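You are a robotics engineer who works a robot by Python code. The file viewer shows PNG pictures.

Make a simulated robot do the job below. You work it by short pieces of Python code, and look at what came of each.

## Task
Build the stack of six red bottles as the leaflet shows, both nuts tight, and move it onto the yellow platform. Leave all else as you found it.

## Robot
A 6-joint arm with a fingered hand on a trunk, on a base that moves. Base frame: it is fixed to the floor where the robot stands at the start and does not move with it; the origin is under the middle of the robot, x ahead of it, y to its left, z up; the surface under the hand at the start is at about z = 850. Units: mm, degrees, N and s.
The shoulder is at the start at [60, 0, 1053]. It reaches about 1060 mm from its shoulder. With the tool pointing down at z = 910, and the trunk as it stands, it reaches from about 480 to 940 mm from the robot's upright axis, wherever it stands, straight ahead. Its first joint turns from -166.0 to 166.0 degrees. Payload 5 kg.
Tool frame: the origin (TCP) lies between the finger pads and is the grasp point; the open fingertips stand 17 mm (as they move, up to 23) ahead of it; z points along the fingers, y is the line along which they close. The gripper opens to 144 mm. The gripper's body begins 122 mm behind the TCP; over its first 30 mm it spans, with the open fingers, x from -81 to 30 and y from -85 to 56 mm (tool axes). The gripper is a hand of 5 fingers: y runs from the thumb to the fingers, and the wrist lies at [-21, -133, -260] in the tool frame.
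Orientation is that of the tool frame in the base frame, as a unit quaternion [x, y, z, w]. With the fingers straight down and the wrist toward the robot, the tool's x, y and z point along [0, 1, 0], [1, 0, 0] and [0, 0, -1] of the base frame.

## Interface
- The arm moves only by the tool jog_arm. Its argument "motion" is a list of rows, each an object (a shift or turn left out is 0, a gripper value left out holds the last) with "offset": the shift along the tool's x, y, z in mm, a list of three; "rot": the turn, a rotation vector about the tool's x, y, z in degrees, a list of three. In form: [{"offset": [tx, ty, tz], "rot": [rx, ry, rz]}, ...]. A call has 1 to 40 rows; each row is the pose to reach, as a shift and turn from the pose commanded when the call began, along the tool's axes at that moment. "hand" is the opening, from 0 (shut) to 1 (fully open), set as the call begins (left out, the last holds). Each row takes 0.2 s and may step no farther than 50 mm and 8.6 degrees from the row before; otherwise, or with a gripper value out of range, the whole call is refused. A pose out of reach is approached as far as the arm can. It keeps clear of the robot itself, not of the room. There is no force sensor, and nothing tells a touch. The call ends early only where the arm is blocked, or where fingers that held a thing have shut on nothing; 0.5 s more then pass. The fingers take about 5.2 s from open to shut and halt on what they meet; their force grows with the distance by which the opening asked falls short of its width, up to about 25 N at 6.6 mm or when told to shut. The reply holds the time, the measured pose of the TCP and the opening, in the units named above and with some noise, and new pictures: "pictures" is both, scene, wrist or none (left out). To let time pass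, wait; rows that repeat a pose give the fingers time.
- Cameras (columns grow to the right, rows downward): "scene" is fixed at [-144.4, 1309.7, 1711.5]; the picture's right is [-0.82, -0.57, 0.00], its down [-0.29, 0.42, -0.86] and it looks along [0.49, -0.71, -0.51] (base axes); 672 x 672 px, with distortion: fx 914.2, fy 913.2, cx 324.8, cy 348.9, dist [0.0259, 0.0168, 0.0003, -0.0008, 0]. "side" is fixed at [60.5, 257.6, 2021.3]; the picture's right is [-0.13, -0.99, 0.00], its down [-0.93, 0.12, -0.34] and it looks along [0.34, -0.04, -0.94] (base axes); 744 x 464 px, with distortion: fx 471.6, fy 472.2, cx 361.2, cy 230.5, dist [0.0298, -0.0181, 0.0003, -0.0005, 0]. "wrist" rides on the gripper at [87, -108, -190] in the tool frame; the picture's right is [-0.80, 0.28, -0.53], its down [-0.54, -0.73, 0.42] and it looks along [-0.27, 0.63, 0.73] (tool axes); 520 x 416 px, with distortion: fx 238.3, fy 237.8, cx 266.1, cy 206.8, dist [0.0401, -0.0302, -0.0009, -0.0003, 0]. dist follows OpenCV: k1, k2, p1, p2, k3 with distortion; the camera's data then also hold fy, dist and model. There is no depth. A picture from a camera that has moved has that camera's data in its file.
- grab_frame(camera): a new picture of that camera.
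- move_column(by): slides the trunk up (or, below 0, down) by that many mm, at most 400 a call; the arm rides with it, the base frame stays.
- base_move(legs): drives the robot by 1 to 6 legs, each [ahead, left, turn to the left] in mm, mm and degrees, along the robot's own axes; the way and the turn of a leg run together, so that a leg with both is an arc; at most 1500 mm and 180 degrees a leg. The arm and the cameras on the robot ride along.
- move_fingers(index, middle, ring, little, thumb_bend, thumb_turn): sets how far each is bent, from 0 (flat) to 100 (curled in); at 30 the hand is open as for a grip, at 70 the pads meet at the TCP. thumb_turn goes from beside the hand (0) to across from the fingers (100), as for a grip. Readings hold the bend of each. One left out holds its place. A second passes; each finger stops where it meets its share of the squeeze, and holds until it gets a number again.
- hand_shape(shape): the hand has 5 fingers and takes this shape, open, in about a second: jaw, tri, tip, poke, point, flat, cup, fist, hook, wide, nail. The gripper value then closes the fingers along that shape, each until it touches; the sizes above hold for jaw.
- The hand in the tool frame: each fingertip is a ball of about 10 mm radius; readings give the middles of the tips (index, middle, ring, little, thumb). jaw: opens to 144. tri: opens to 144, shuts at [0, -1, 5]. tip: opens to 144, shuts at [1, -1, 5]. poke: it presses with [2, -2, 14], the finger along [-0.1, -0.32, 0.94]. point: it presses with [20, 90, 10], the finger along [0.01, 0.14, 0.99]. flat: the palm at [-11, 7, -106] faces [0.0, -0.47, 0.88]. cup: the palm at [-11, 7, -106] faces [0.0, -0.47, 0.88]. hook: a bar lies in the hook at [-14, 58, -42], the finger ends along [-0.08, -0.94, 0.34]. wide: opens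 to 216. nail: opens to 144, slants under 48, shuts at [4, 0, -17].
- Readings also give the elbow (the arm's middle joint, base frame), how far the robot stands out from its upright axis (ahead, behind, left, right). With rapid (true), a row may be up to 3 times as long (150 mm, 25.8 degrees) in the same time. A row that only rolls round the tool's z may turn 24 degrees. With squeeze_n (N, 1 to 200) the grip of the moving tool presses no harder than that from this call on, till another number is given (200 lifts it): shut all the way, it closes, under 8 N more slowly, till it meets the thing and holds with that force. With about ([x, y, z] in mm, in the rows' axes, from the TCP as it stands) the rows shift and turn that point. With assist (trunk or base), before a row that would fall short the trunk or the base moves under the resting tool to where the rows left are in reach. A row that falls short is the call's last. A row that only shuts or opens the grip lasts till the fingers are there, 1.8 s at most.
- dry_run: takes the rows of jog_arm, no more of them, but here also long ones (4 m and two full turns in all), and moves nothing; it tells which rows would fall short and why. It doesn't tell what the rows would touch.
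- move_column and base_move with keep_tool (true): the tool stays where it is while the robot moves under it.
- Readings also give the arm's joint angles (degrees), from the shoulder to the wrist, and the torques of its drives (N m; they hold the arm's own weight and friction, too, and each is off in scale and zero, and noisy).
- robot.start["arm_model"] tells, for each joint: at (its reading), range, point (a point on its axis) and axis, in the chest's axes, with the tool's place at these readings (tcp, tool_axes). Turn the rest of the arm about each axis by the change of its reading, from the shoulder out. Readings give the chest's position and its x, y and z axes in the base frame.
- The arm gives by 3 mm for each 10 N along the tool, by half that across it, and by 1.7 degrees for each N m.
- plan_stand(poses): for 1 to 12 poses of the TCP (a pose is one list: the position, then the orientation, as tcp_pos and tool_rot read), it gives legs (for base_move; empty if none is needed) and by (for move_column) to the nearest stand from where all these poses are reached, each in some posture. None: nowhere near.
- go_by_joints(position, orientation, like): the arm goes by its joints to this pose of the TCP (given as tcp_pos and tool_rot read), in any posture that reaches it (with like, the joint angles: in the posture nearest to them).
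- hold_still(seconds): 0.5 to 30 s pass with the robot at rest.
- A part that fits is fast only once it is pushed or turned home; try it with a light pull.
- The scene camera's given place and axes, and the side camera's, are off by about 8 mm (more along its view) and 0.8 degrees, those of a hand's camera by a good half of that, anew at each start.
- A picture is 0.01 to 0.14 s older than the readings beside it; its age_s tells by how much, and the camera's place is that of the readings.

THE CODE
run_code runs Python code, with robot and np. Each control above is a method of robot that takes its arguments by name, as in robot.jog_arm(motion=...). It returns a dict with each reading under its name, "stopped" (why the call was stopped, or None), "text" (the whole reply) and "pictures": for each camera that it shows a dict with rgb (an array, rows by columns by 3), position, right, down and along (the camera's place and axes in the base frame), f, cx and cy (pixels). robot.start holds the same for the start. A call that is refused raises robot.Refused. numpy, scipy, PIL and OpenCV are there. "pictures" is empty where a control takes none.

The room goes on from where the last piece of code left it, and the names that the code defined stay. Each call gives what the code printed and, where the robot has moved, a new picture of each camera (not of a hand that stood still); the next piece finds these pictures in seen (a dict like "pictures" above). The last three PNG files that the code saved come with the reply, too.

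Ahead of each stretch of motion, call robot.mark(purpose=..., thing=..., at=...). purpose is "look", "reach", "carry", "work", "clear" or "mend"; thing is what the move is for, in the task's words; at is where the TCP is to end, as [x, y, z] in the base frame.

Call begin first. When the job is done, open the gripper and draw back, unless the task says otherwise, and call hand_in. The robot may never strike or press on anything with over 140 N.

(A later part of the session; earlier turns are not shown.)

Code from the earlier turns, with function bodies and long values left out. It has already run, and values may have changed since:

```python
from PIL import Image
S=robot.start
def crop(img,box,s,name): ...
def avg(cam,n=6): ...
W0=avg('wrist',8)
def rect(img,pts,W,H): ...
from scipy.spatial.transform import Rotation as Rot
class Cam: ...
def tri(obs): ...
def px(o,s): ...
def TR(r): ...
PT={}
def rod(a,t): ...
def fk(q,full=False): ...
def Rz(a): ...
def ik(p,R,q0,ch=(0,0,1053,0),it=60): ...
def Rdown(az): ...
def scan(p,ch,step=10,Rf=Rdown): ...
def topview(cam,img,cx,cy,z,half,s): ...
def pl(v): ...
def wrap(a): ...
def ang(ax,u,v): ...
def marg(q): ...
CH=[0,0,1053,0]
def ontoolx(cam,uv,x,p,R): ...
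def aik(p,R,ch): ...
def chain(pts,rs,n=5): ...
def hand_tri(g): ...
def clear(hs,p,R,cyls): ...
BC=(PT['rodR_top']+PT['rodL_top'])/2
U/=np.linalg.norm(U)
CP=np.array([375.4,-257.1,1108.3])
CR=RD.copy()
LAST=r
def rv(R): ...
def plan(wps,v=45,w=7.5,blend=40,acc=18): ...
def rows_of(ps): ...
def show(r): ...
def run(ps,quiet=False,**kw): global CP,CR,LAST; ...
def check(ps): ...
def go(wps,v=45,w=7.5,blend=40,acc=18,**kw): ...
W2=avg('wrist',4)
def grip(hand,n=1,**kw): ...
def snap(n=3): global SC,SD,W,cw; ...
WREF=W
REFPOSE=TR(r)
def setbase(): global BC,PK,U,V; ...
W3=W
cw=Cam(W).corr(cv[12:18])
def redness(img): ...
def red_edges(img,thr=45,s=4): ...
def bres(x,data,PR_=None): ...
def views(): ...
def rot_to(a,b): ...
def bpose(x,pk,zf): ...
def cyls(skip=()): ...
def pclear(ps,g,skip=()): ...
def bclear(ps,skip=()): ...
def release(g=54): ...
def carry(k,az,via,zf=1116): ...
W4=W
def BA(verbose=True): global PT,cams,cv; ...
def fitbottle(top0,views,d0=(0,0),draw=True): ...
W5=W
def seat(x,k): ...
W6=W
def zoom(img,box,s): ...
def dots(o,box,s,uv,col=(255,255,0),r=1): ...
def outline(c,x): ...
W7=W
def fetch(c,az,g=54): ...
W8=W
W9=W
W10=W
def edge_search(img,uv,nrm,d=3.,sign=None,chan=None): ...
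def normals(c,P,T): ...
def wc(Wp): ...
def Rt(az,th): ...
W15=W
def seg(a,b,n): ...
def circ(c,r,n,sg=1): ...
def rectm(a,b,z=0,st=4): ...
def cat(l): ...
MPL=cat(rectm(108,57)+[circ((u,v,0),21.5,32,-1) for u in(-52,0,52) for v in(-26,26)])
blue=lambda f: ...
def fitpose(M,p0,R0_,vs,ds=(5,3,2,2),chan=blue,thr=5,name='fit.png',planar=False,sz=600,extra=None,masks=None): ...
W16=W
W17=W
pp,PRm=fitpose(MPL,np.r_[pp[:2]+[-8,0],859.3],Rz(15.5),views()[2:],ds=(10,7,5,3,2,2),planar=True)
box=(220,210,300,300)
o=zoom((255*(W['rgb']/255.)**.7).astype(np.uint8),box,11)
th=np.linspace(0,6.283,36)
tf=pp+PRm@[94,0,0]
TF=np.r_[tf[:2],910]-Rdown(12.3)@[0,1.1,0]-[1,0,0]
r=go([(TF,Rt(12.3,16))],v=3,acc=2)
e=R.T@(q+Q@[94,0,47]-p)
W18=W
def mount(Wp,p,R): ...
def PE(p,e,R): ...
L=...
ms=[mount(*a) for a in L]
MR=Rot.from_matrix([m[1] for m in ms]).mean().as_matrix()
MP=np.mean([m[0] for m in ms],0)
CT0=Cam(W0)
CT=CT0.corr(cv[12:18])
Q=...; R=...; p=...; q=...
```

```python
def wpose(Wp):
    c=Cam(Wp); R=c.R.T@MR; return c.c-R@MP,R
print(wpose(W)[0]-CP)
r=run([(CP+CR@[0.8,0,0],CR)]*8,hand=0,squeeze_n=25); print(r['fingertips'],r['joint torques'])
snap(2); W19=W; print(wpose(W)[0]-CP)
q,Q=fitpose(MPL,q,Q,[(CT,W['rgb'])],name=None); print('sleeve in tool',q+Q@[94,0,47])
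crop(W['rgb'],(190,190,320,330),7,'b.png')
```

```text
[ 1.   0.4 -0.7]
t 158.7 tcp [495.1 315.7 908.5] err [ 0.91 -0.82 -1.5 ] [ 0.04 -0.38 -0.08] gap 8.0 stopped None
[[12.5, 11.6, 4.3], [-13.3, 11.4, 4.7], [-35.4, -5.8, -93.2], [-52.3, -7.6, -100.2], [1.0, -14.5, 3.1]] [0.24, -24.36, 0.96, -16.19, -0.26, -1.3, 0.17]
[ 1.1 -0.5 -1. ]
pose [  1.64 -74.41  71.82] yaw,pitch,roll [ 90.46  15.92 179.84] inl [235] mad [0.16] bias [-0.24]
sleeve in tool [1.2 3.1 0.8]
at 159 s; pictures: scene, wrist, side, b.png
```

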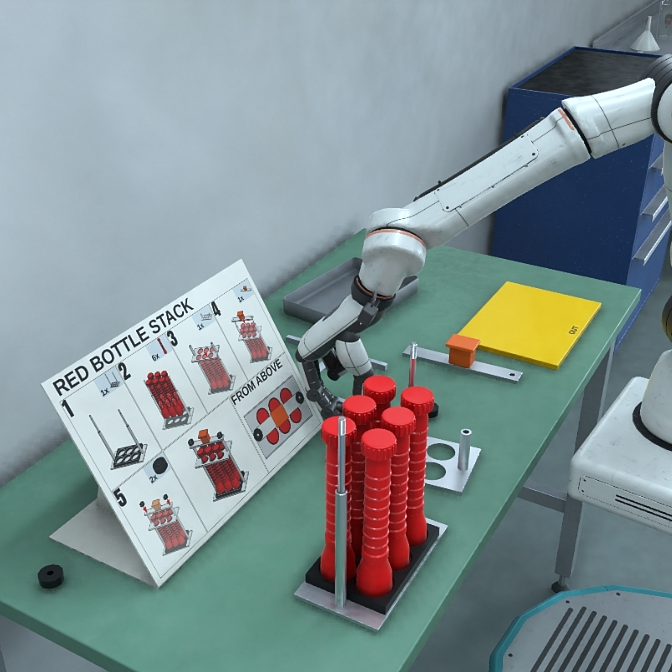

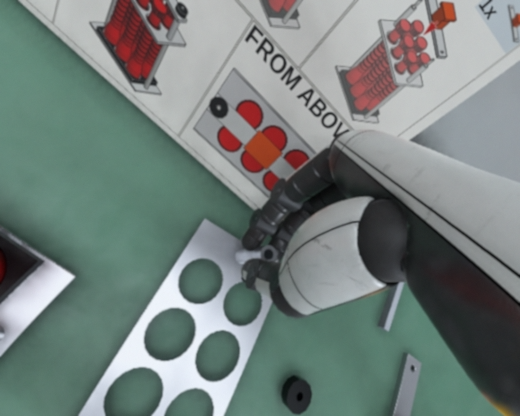

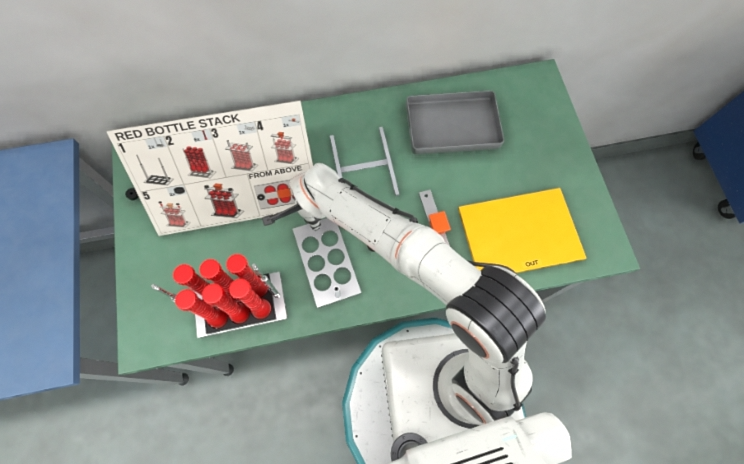

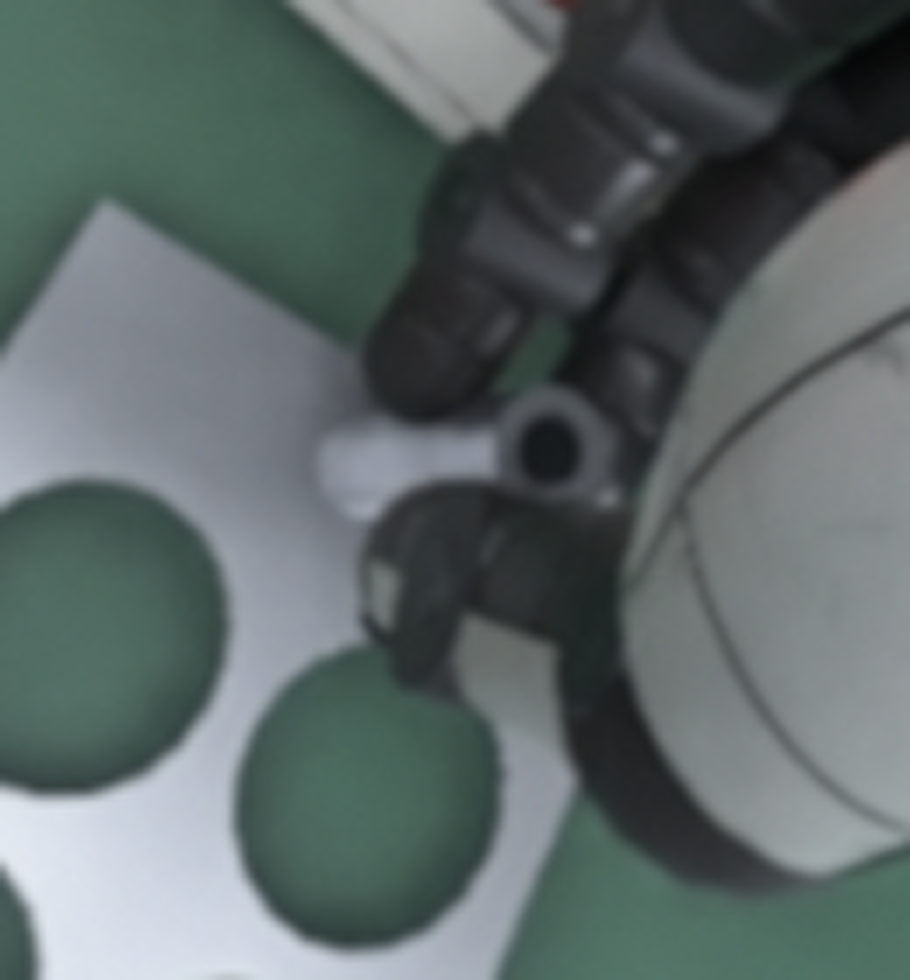

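```python
robot.mark(purpose='carry',thing='plate with six holes',at=[312,612,1094])
r=go([(CP+[0,0,45],CR)],v=8,acc=3); print(r['fingertips'],r['joint torques'])
snap(2); W20=W
q,Q=fitpose(MPL,q,Q,[(CT,W['rgb'])],ds=(10,7,5,3,2,2)); print('sleeve in tool',q+Q@[94,0,47])
p,R=wpose(W); print(R@q+p,Rot.from_matrix(R@Q).as_euler('ZYX',degrees=True))
crop(SC['rgb'],(380,380,500,500),8,'a.png')
```

```text
t 160.9 tcp [494.6 316.9 955.1] err [0.41 0.38 0.1 ] [ 0.07  0.2  -0.01] gap 5.6 stopped None
[[12.1, 12.9, 6.5], [-13.0, 9.0, 4.4], [-35.4, -5.8, -93.2], [-52.3, -7.6, -100.2], [2.4, -12.4, 4.2]] [1.25, -23.53, 0.05, -17.54, -0.19, -1.26, 0.0]
pose [ 10.95 -64.28  79.67] yaw,pitch,roll [  96.58   22.21 -178.85] inl [263] mad [0.14] bias [-0.2]
sleeve in tool [2.1 4.4 0.6]
[412.2 308.4 895.9] [ 6.3 -6.  -0.7]
at 161 s; pictures: scene, wrist, side, fit.png, a.png
```

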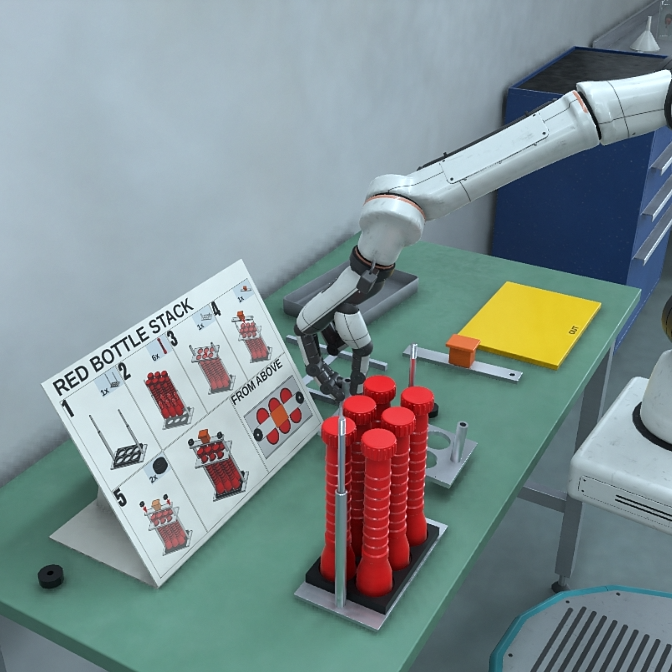

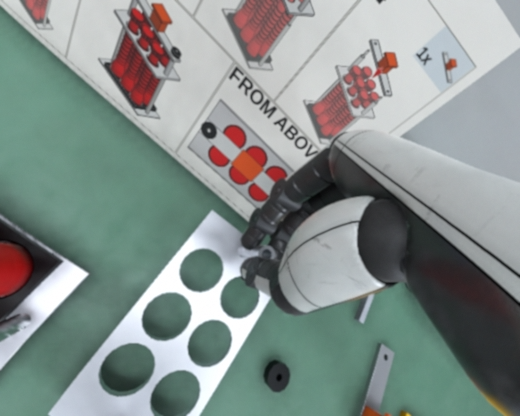

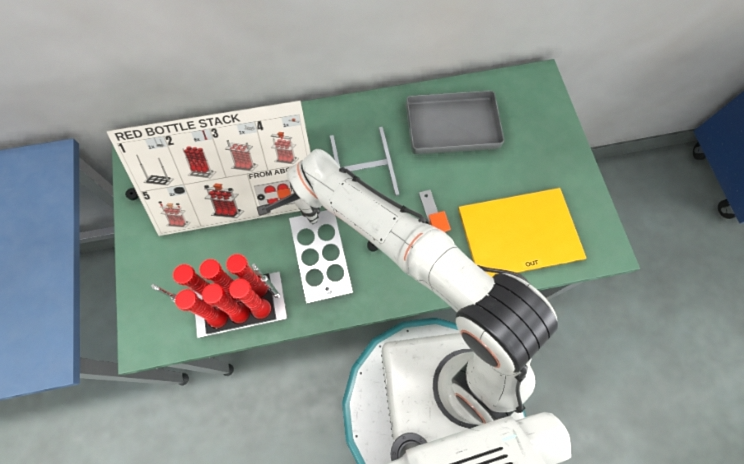

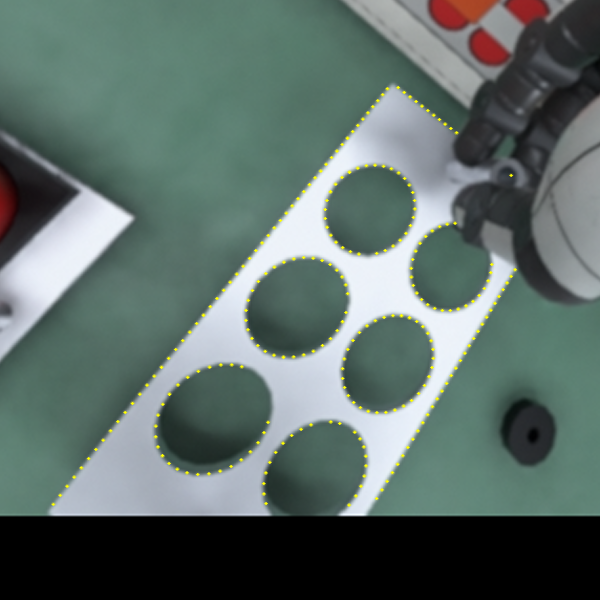

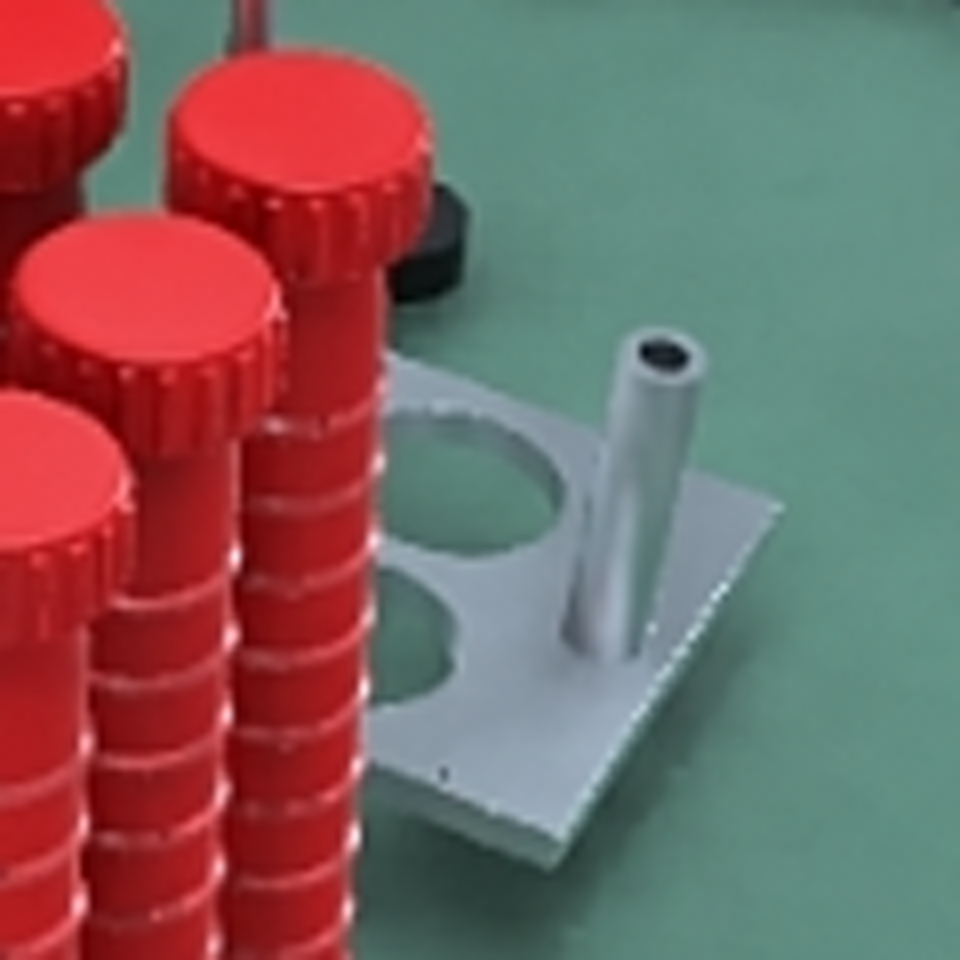

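```python
def inhand(M=None,ds=(6,4,3,2,2),name='fit.png'):
    global q,Q
    q,Q=fitpose(M or MPL,q,Q,[(CT,W['rgb'])],ds=ds,name=name); p,R=wpose(W)
    with np.printoptions(precision=2): print('  world',R@q+p,Rot.from_matrix(R@Q).as_euler('ZYX',degrees=True),'tcp err',p-CP)
    return R@q+p,R@Q
r=robot.hold_still(seconds=2); LAST=r; print(r['fingertips'],r['finger_gap']); snap(2); inhand(); print('sleeve in tool',q+Q@[94,0,47])
```

```text
[[12.1, 12.9, 6.5], [-13.0, 9.0, 4.4], [-35.4, -5.8, -93.2], [-52.3, -7.6, -100.2], [2.4, -12.4, 4.2]] 5.6
pose [ 10.97 -64.23  79.72] yaw,pitch,roll [  96.65   22.25 -178.94] inl [264] mad [0.14] bias [-0.2]
  world [412.08 308.44 895.67] [ 6.21 -6.06 -0.76] tcp err [ 2.3  -0.8  -0.82]
sleeve in tool [2.1 4.4 0.6]
at 163 s; pictures: scene, wrist, side, fit.png
```

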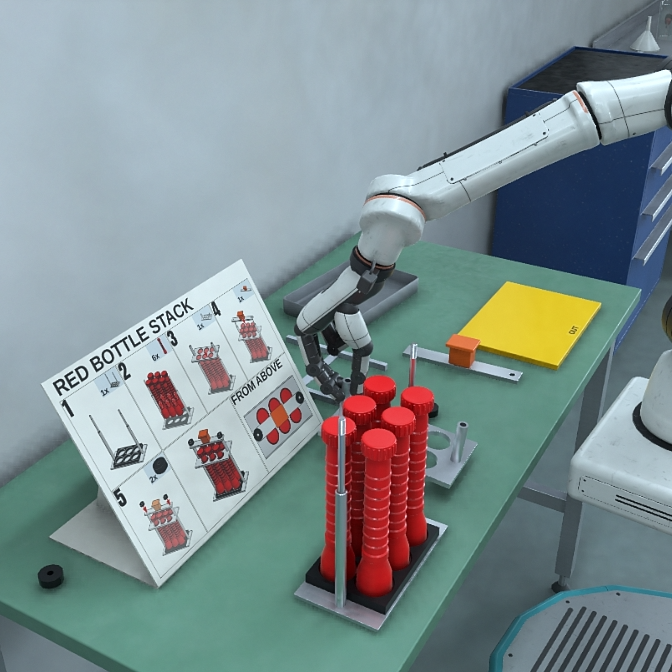

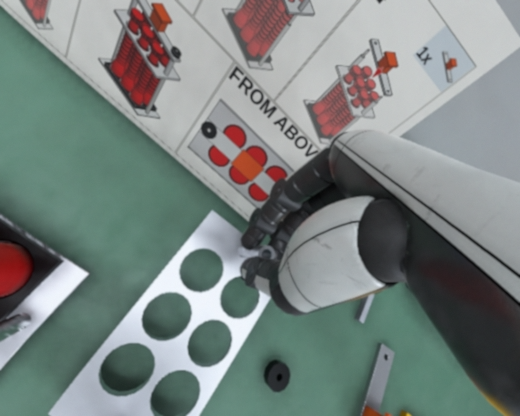

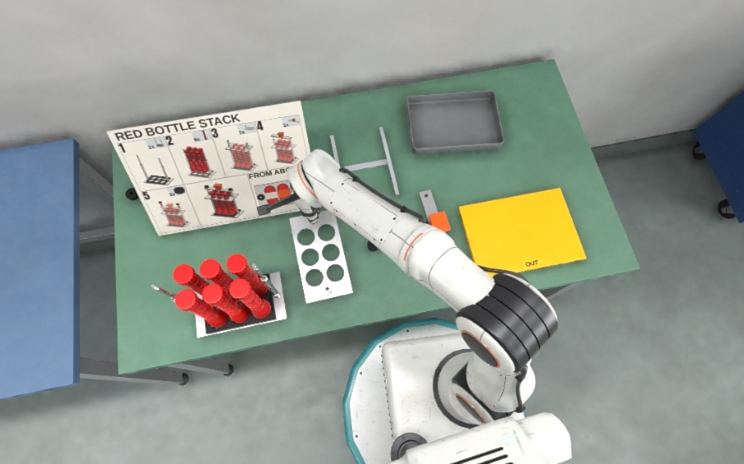

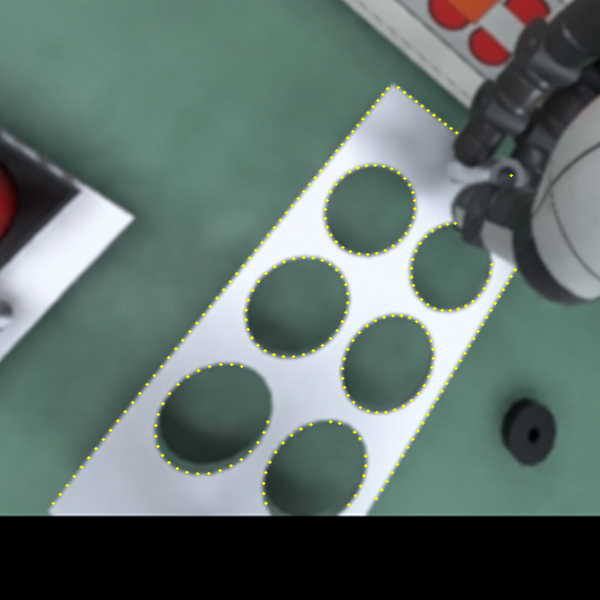

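```python
BYAW=np.degrees(np.arctan2(U[1],U[0])); print(BYAW,BC)
def tool_for(pw,Rw): R=Rw@Q.T; return np.array(pw,float)-R@q,R
t1,R1=tool_for([BC[0],BC[1],1141.5+6+35],Rz(BYAW)); t2,_=tool_for([BC[0],BC[1],1141.5+6+20],Rz(BYAW))
print(t1,aik(t1,R1,[0,0,1165,0])[0])
def column(by):
    global CP,LAST
    z0=LAST['chest position'][2]; r=robot.move_column(by=by); LAST=r; print(r['stopped'],r['chest position'],z0,r['trunk travel left (down, up)'])
    CP=CP+[0,0,by]; CH[2]+=by; show(r); return r
r=column(115); print(r['fingertips']); snap(1); inhand()
```

```text
95.00274502441498 [ 320.6  518.6 1141.5]
[ 315.2  608.9 1231.7] [-63.9  40.8  38.5 -25.  109.1 -71.2]
None [1.4, 1.6, 1167.5] 1052.8 [-577.0, 13.0]
t 164.9 tcp [ 495.4  315.8 1070.5] err [ 1.21 -0.72  0.5 ] [ 0.07  0.2  -0.01] gap 5.3 stopped None
[[13.5, 14.5, 6.0], [-13.0, 9.0, 4.4], [-35.4, -5.8, -93.2], [-52.3, -7.6, -100.2], [2.4, -12.4, 4.2]]
pose [ 12.65 -63.98  79.62] yaw,pitch,roll [  98.17   22.47 -179.46] inl [254] mad [0.18] bias [-0.25]
  world [ 410.93  310.11 1011.45] [ 4.67 -6.42 -1.77] tcp err [ 1.16 -0.98  0.07]
at 165 s; pictures: scene, wrist, side, fit.png
```

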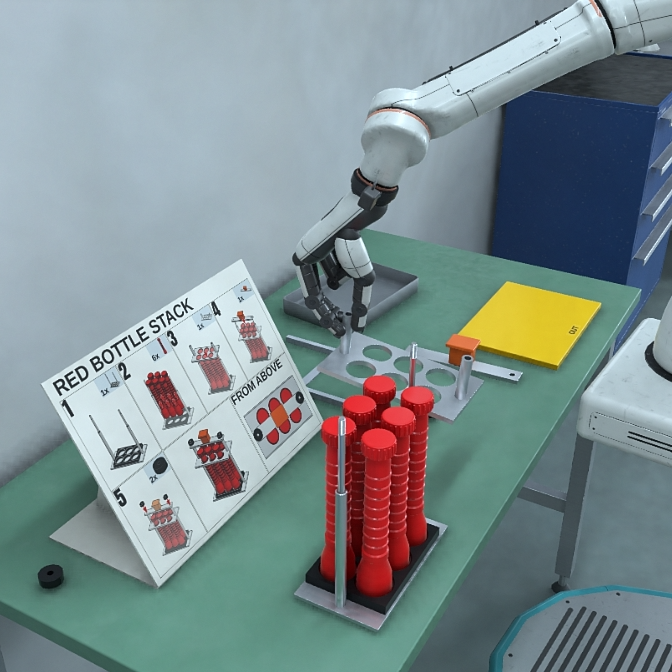

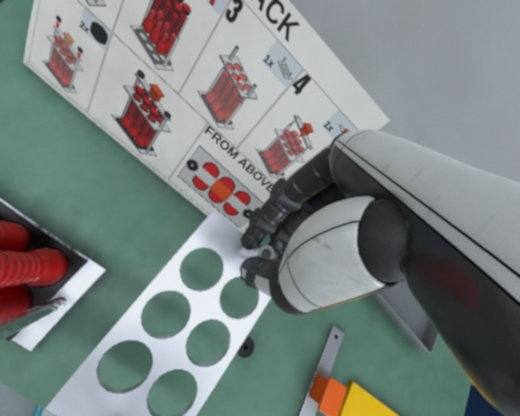

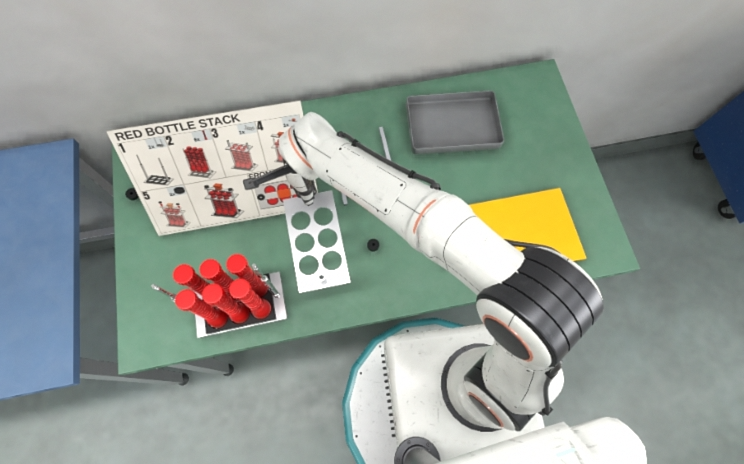

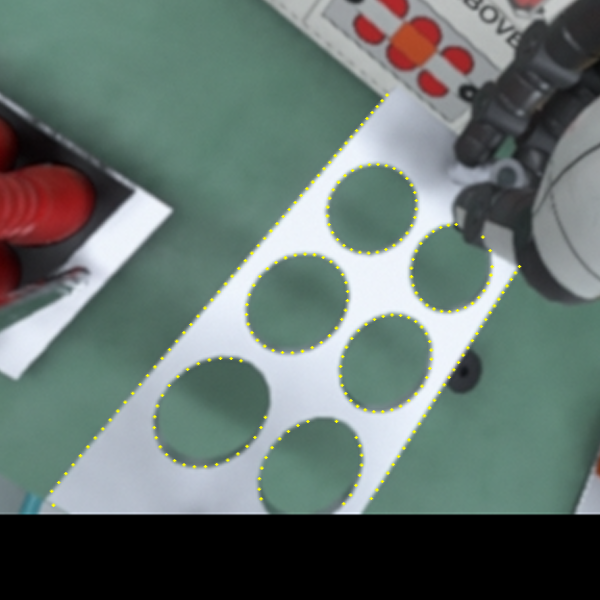

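```python
t1,R1=tool_for([BC[0],BC[1],1141.5+6+42],Rz(BYAW)); t2,_=tool_for([BC[0],BC[1],1141.5+6+20],Rz(BYAW))
ta,Ra=tool_for([410,310,1141.5+6+52],Rz(8))
ps=plan([(ta,Ra,45),(t1,R1,15),(t2,R1)],v=22,w=4.5,acc=3); print(len(ps),check(ps))
r=run(ps); print(r['fingertips']); snap(3); pw,Rw=inhand(ds=(10,7,5,3,2,2))
crop(SC['rgb'],(280,260,480,480),5.5,'a.png')
crop(W['rgb'],(30,190,320,416),4.5,'b.png')
```

```text
36 35.080609822666744
t 173.1 tcp [ 316.   608.8 1216.5] err [ 0.35 -0.31  0.28] [ 0.33  0.03 -0.19] gap 3.7 stopped None
[[14.4, 16.1, 7.1], [-14.1, 2.7, 0.9], [-35.4, -5.8, -93.2], [-52.3, -7.6, -100.2], [2.7, -9.0, 3.7]]
pose [ 17.47 -51.4   84.62] yaw,pitch,roll [108.7   28.25 174.24] inl [284] mad [0.12] bias [-0.22]
  world [ 313.96  526.49 1156.97] [ 85.58  -6.46 -10.39] tcp err [ 0.74 -0.73 -0.98]
at 173 s; pictures: scene, wrist, side, fit.png, a.png, b.png
```

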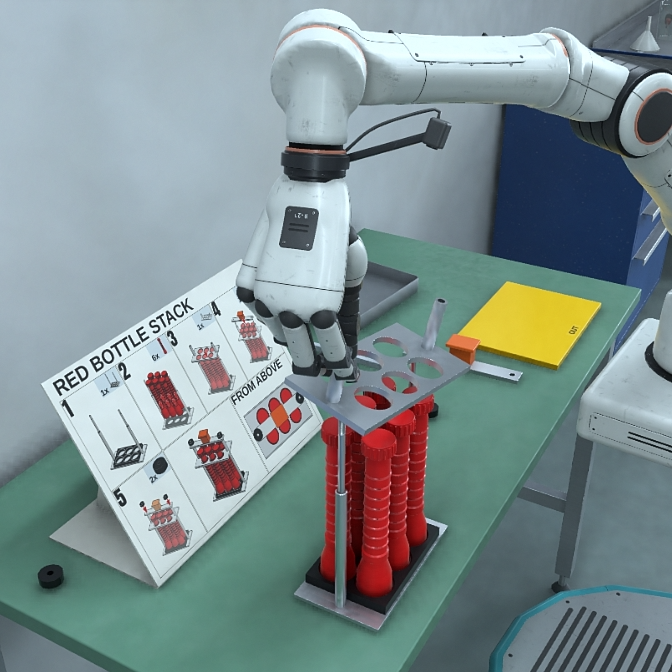

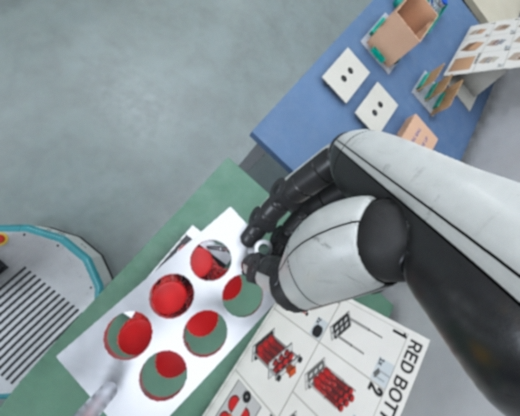

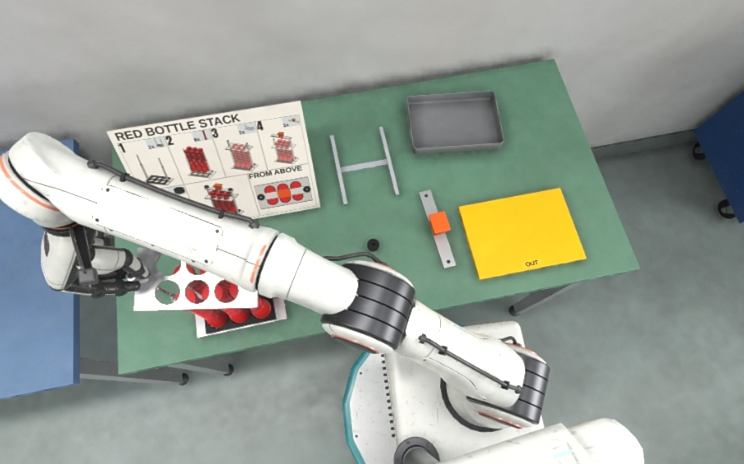

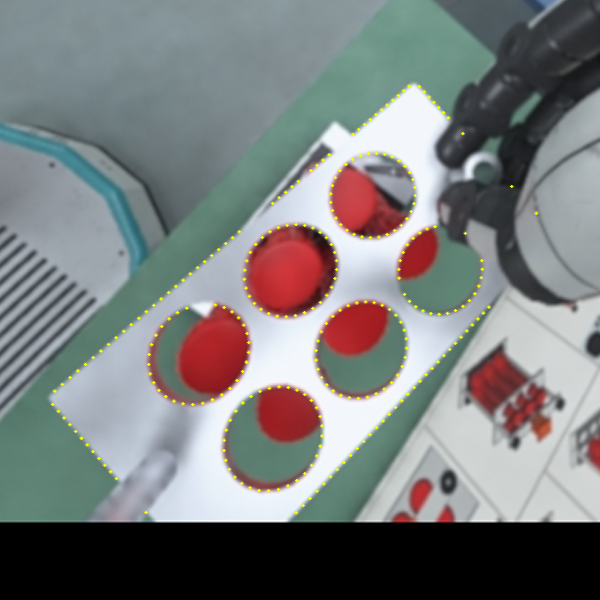

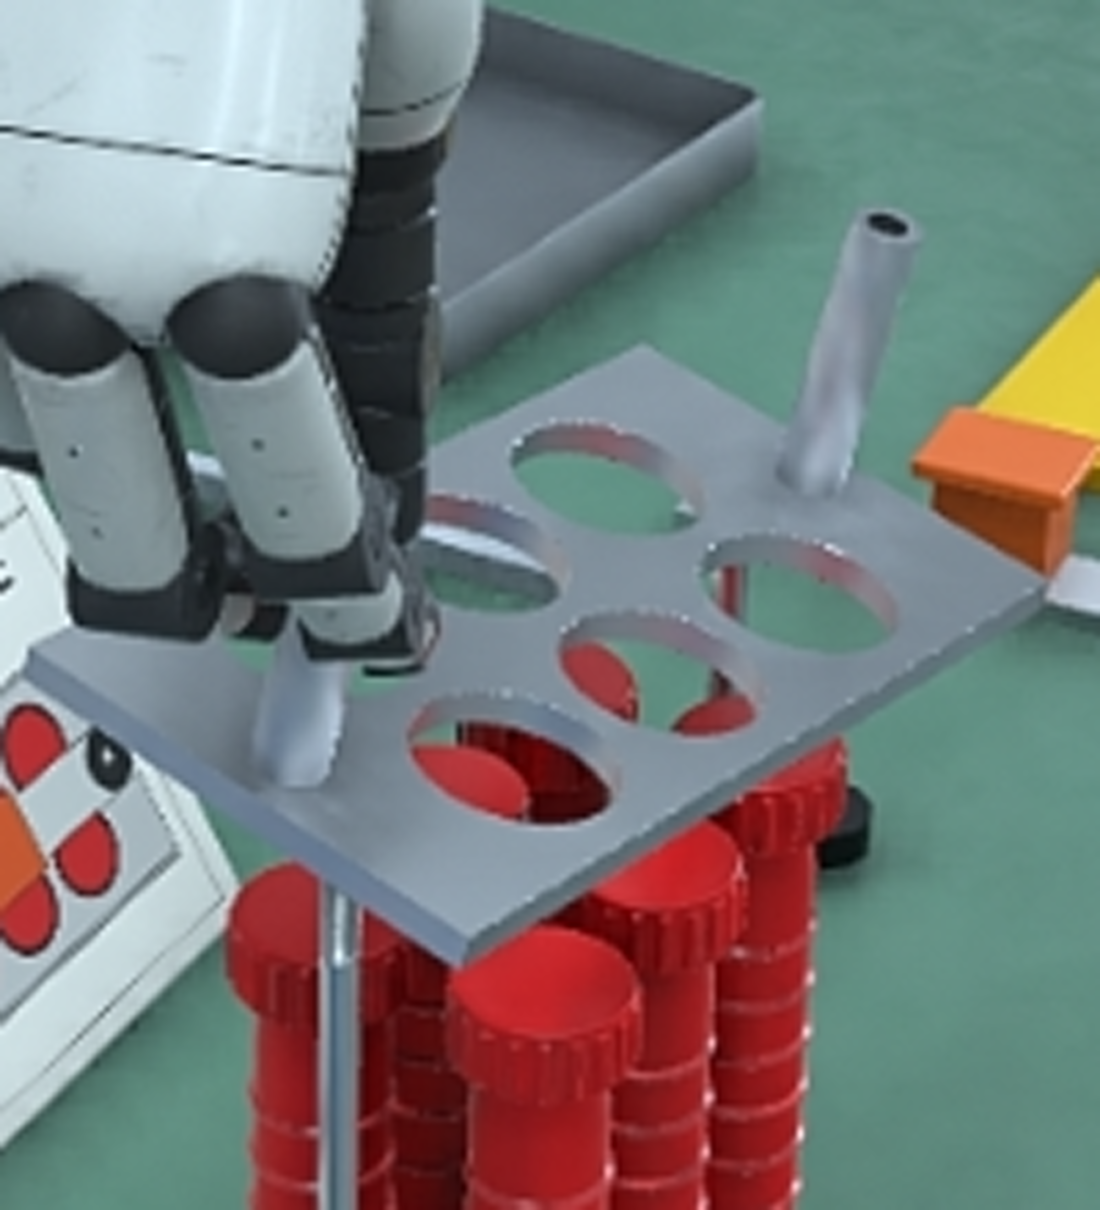

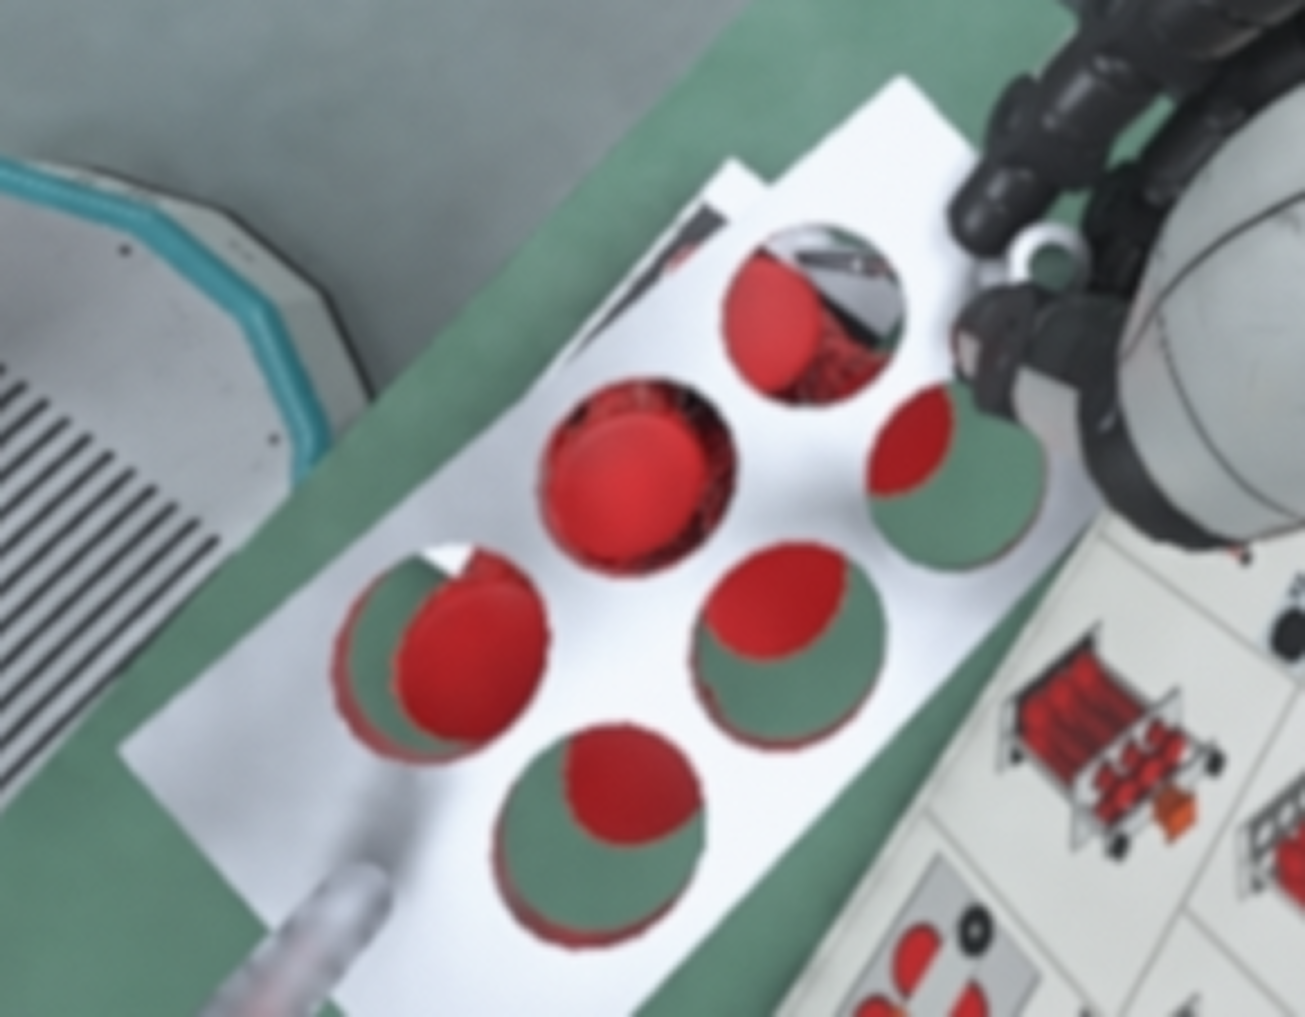

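```python
W21=W; print('sleeve in tool',q+Q@[94,0,47],LAST['bend'])
t1,R1=tool_for([BC[0],BC[1],1141.5+6+16],Rz(BYAW))
ps=plan([(t1,R1)],v=6,w=1.6,acc=1.5); print(len(ps),check(ps),aik(t1,R1,CH)[0])
for p,R in ps[::2]: print([((R@Q).T@(PT[k]-R@q-p)) for k in('rodL_top','rodR_top')])
r=run(ps); print(r['fingertips']); snap(3); pw,Rw=inhand(ds=(10,7,5,3,2,2)); print('sleeve in tool',q+Q@[94,0,47])
crop(SC['rgb'],(280,260,480,480),5.5,'a.png')
```

```text
sleeve in tool [ 2.5  7.6 -1.1] [65.0, 72.0, 100.0, 100.0, 69.0, 100.0]
Traceback (most recent call last):
  File "code51", line 4, in <module>
    ps=plan([(t1,R1)],v=6,w=1.6,acc=1.5); print(len(ps),check(ps),aik(t1,R1,CH)[0])
                                                                  ~~~~~~~~~~~~~^^^
IndexError: list index out of range
at 173 s; pictures: none, as the robot has not moved
```

```python
for y in(100,150,200): print(y,aik(t1,R1,[0,y,CH[2],0])[:1])
r=go([(CP+[0,0,9],CR)],v=2.5,acc=1); print(r['fingertips'])
r=robot.base_move(legs=[[0,170,0]],keep_tool=True); LAST=r; print(r['text']); show(r)
snap(3); pw,Rw=inhand(ds=(10,7,5,3,2,2)); print('sleeve in tool',q+Q@[94,0,47])
```

```text
100 [array([-56.9,  33.1,  55.8, -21.8, 117.7, -92.2])]
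150 [array([-54.2,  24.5,  68.7, -19.5, 112.9, -93.4])]
200 [array([-51.2,  17.3,  78.8, -18.5, 110.3, -95.8])]
t 174.7 tcp [ 315.9  609.9 1223.7] err [ 0.25  0.79 -1.52] [ 0.09  0.14 -0.1 ] gap 3.7 stopped None
[[14.4, 16.1, 7.1], [-14.1, 2.7, 0.9], [-35.4, -5.8, -93.2], [-52.3, -7.6, -100.2], [2.7, -9.0, 3.7]]
time_s: 178.8
tcp_pos: [316.2, 608.1, 1223.9]
tool_rot: [-0.11, 0.975, -0.195, -0.001]
finger_gap: 2.9
shape: tri
bend: [67.0, 73.0, 100.0, 100.0, 71.0, 100.0]
fingertips: [[14.2, 14.4, 6.4], [-14.0, 0.4, -0.3], [-35.4, -5.8, -93.2], [-52.3, -7.6, -100.2], [3.6, -4.9, 1.9]]
joint angles: [-54.9, 10.0, 0.0, 84.5, -14.9, 92.7, -76.7]
joint torques: [1.31, -24.17, 0.4, -15.77, 1.06, 0.12, 0.08]
elbow: [114.0, 252.6, 1506.8]
trunk travel left (down, up): [-577.0, 13.0]
robot x, y, heading: [-1.3, 168.2, -0.2]
stands out: [413.0, 319.0, 545.0, 319.0]
chest position: [-0.1, 172.8, 1167.3]
chest axes: [[1.0, 0.0, -0.0004], [0.0, 1.0, -0.0017], [0.0004, 0.0017, 1.0]]
t 178.8 tcp [ 316.2  608.1 1223.9] err [ 0.55 -1.01 -1.32] [-0.01 -0.01 -0.19] gap 2.9 stopped None
pose [ 24.61 -37.8   87.01] yaw,pitch,roll [119.14  32.37 175.48] inl [291] mad [0.11] bias [-0.15]
  world [ 303.46  534.75 1160.23] [ 77.   -11.09 -13.14] tcp err [ 0.12 -1.74 -0.34]
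sleeve in tool [ 1.4 11.4 -2.9]
at 179 s; pictures: scene, wrist, side, fit.png
```

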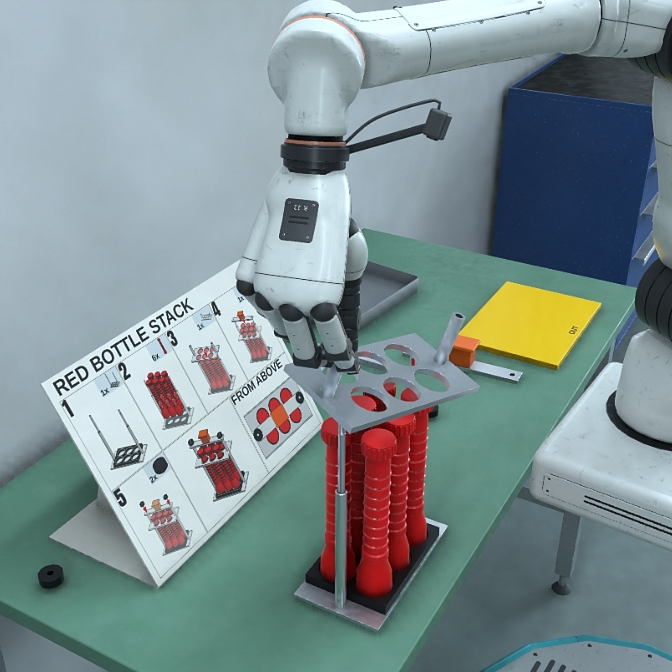

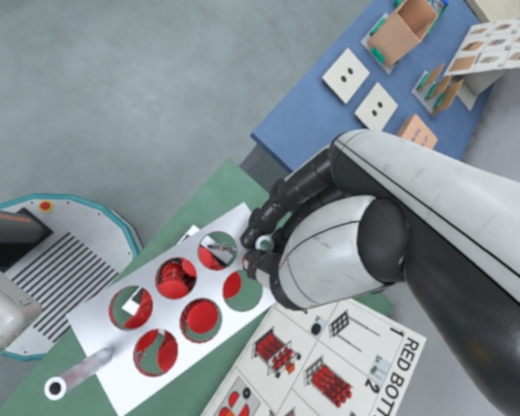

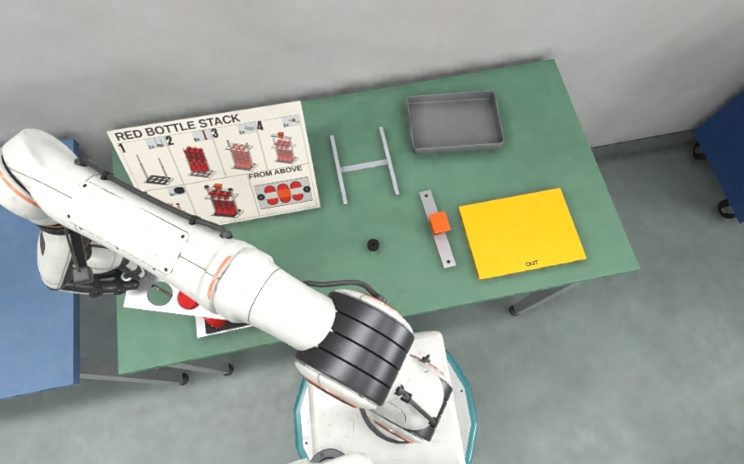

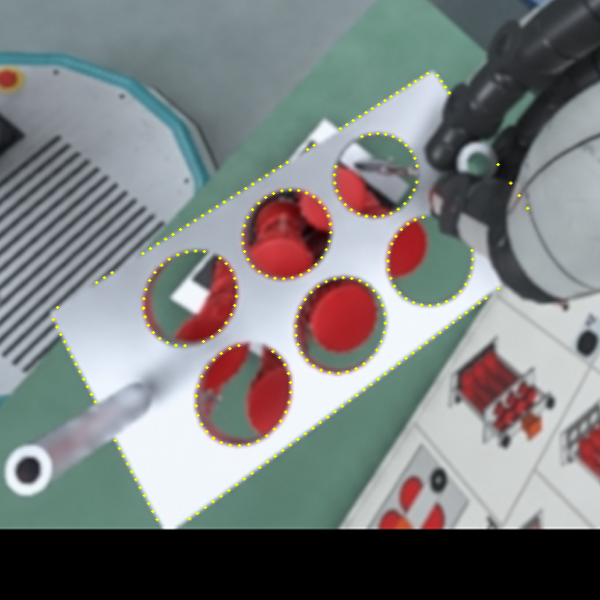

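```python
CH[:2]=[0,171]; W22=W
for t in [LAST['fingertips'][i] for i in(0,1,4)]:
    v=Q.T@(np.array(t)-q)-[94,0,0]; print(v,np.hypot(*v[:2]),np.degrees(np.arctan2(v[1],v[0])))
print([Rw.T@(PT[k]-pw) for k in('rodL_top','rodR_top')])
crop((255*(SC['rgb']/255.)**.7).astype(np.uint8),(285,310,385,410),10,'a.png')
crop((255*(W['rgb']/255.)**.6).astype(np.uint8),(215,195,315,295),10,'b.png')
crop((255*(SD['rgb']/255.)**.7).astype(np.uint8),(80,230,180,320),10,'c.png')
```

```text
[-8.1 13.  42.1] 15.33247690923136 121.67610319533239
[ -3.2 -18.7  44.5] 18.955679655466163 -99.70324053204769
[-15.5  -6.3  50.7] 16.76722387064062 -157.771410912616
[array([ 72.1,  16. , -30.4]), array([-102.7,  -48.2,  -10.3])]
at 179 s; pictures: a.png, b.png, c.png
```

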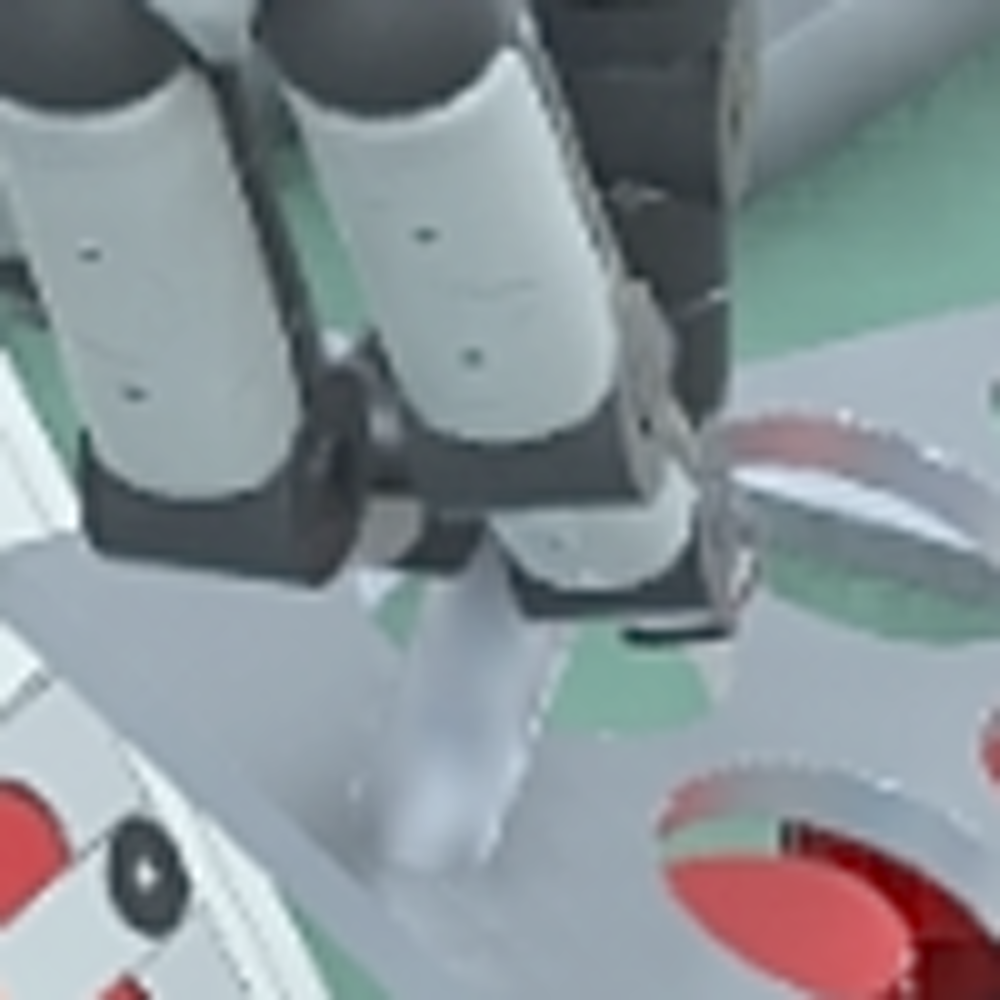

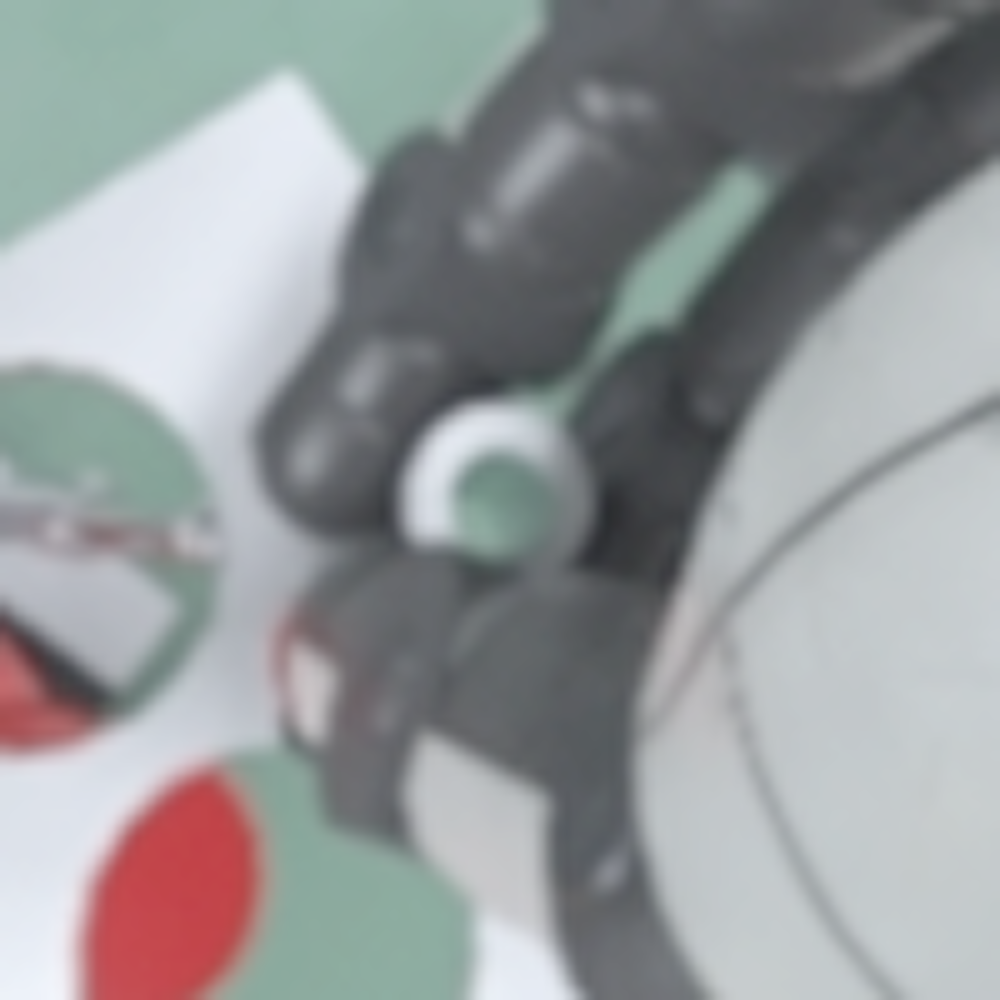

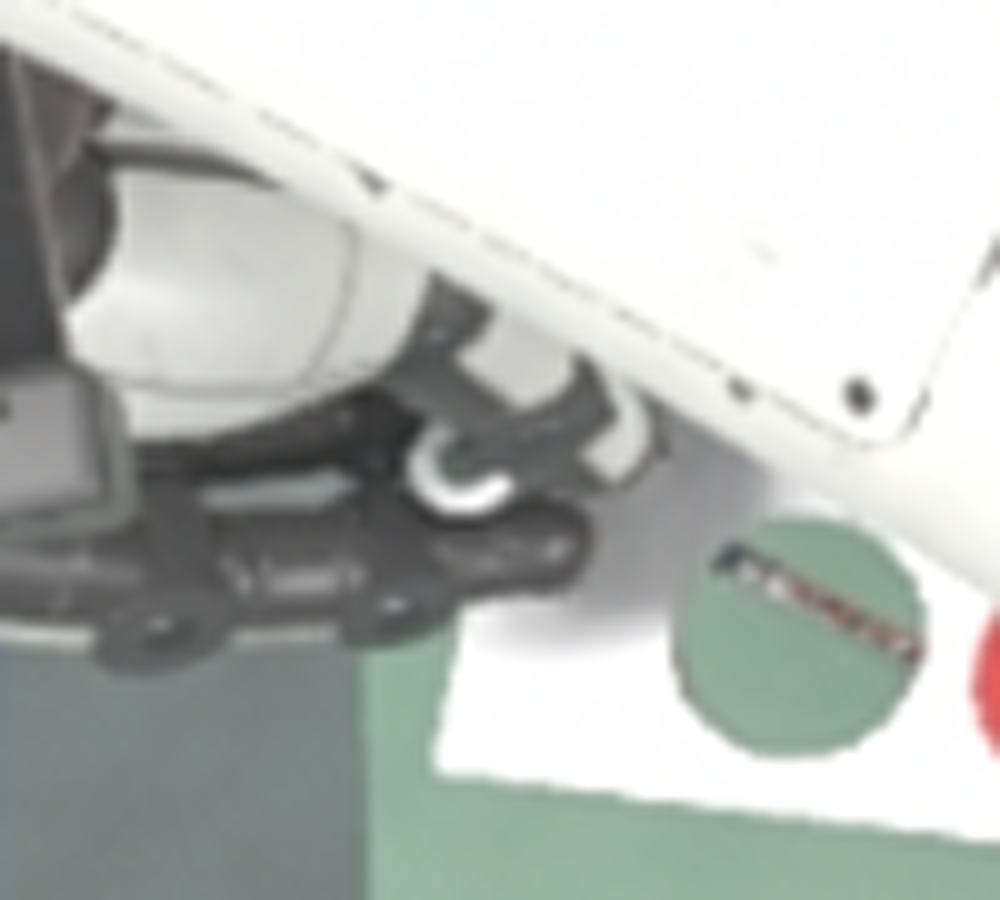

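```python
t1,R1=tool_for([BC[0],BC[1],1141.5+6+16],Rz(BYAW))
ps=plan([(t1,R1)],v=6,w=1.8,acc=1.2); print(len(ps),check(ps),aik(t1,R1,CH)[0]); assert check(ps)>8
m=max(((R@Q).T@(PT[k]-R@q-p))[2] for k in('rodL_top','rodR_top') for p,R in ps); print(m); assert m<-8
d=robot.dry_run(motion=rows_of(ps)); print(d['text'])
```

```text
20 38.99886797837901 [ -53.7   27.4   65.7  -26.9  125.  -108.2]
-9.51143529903663
every row is in reach
fingertips at the last pose, as now bent (base frame): [[301.0, 603.0, 1206.0], [332.0, 610.0, 1208.0], [355.0, 667.0, 1281.0], [370.0, 677.0, 1283.0], [320.0, 597.0, 1214.0]]
at 179 s; pictures: scene, wrist, side
```

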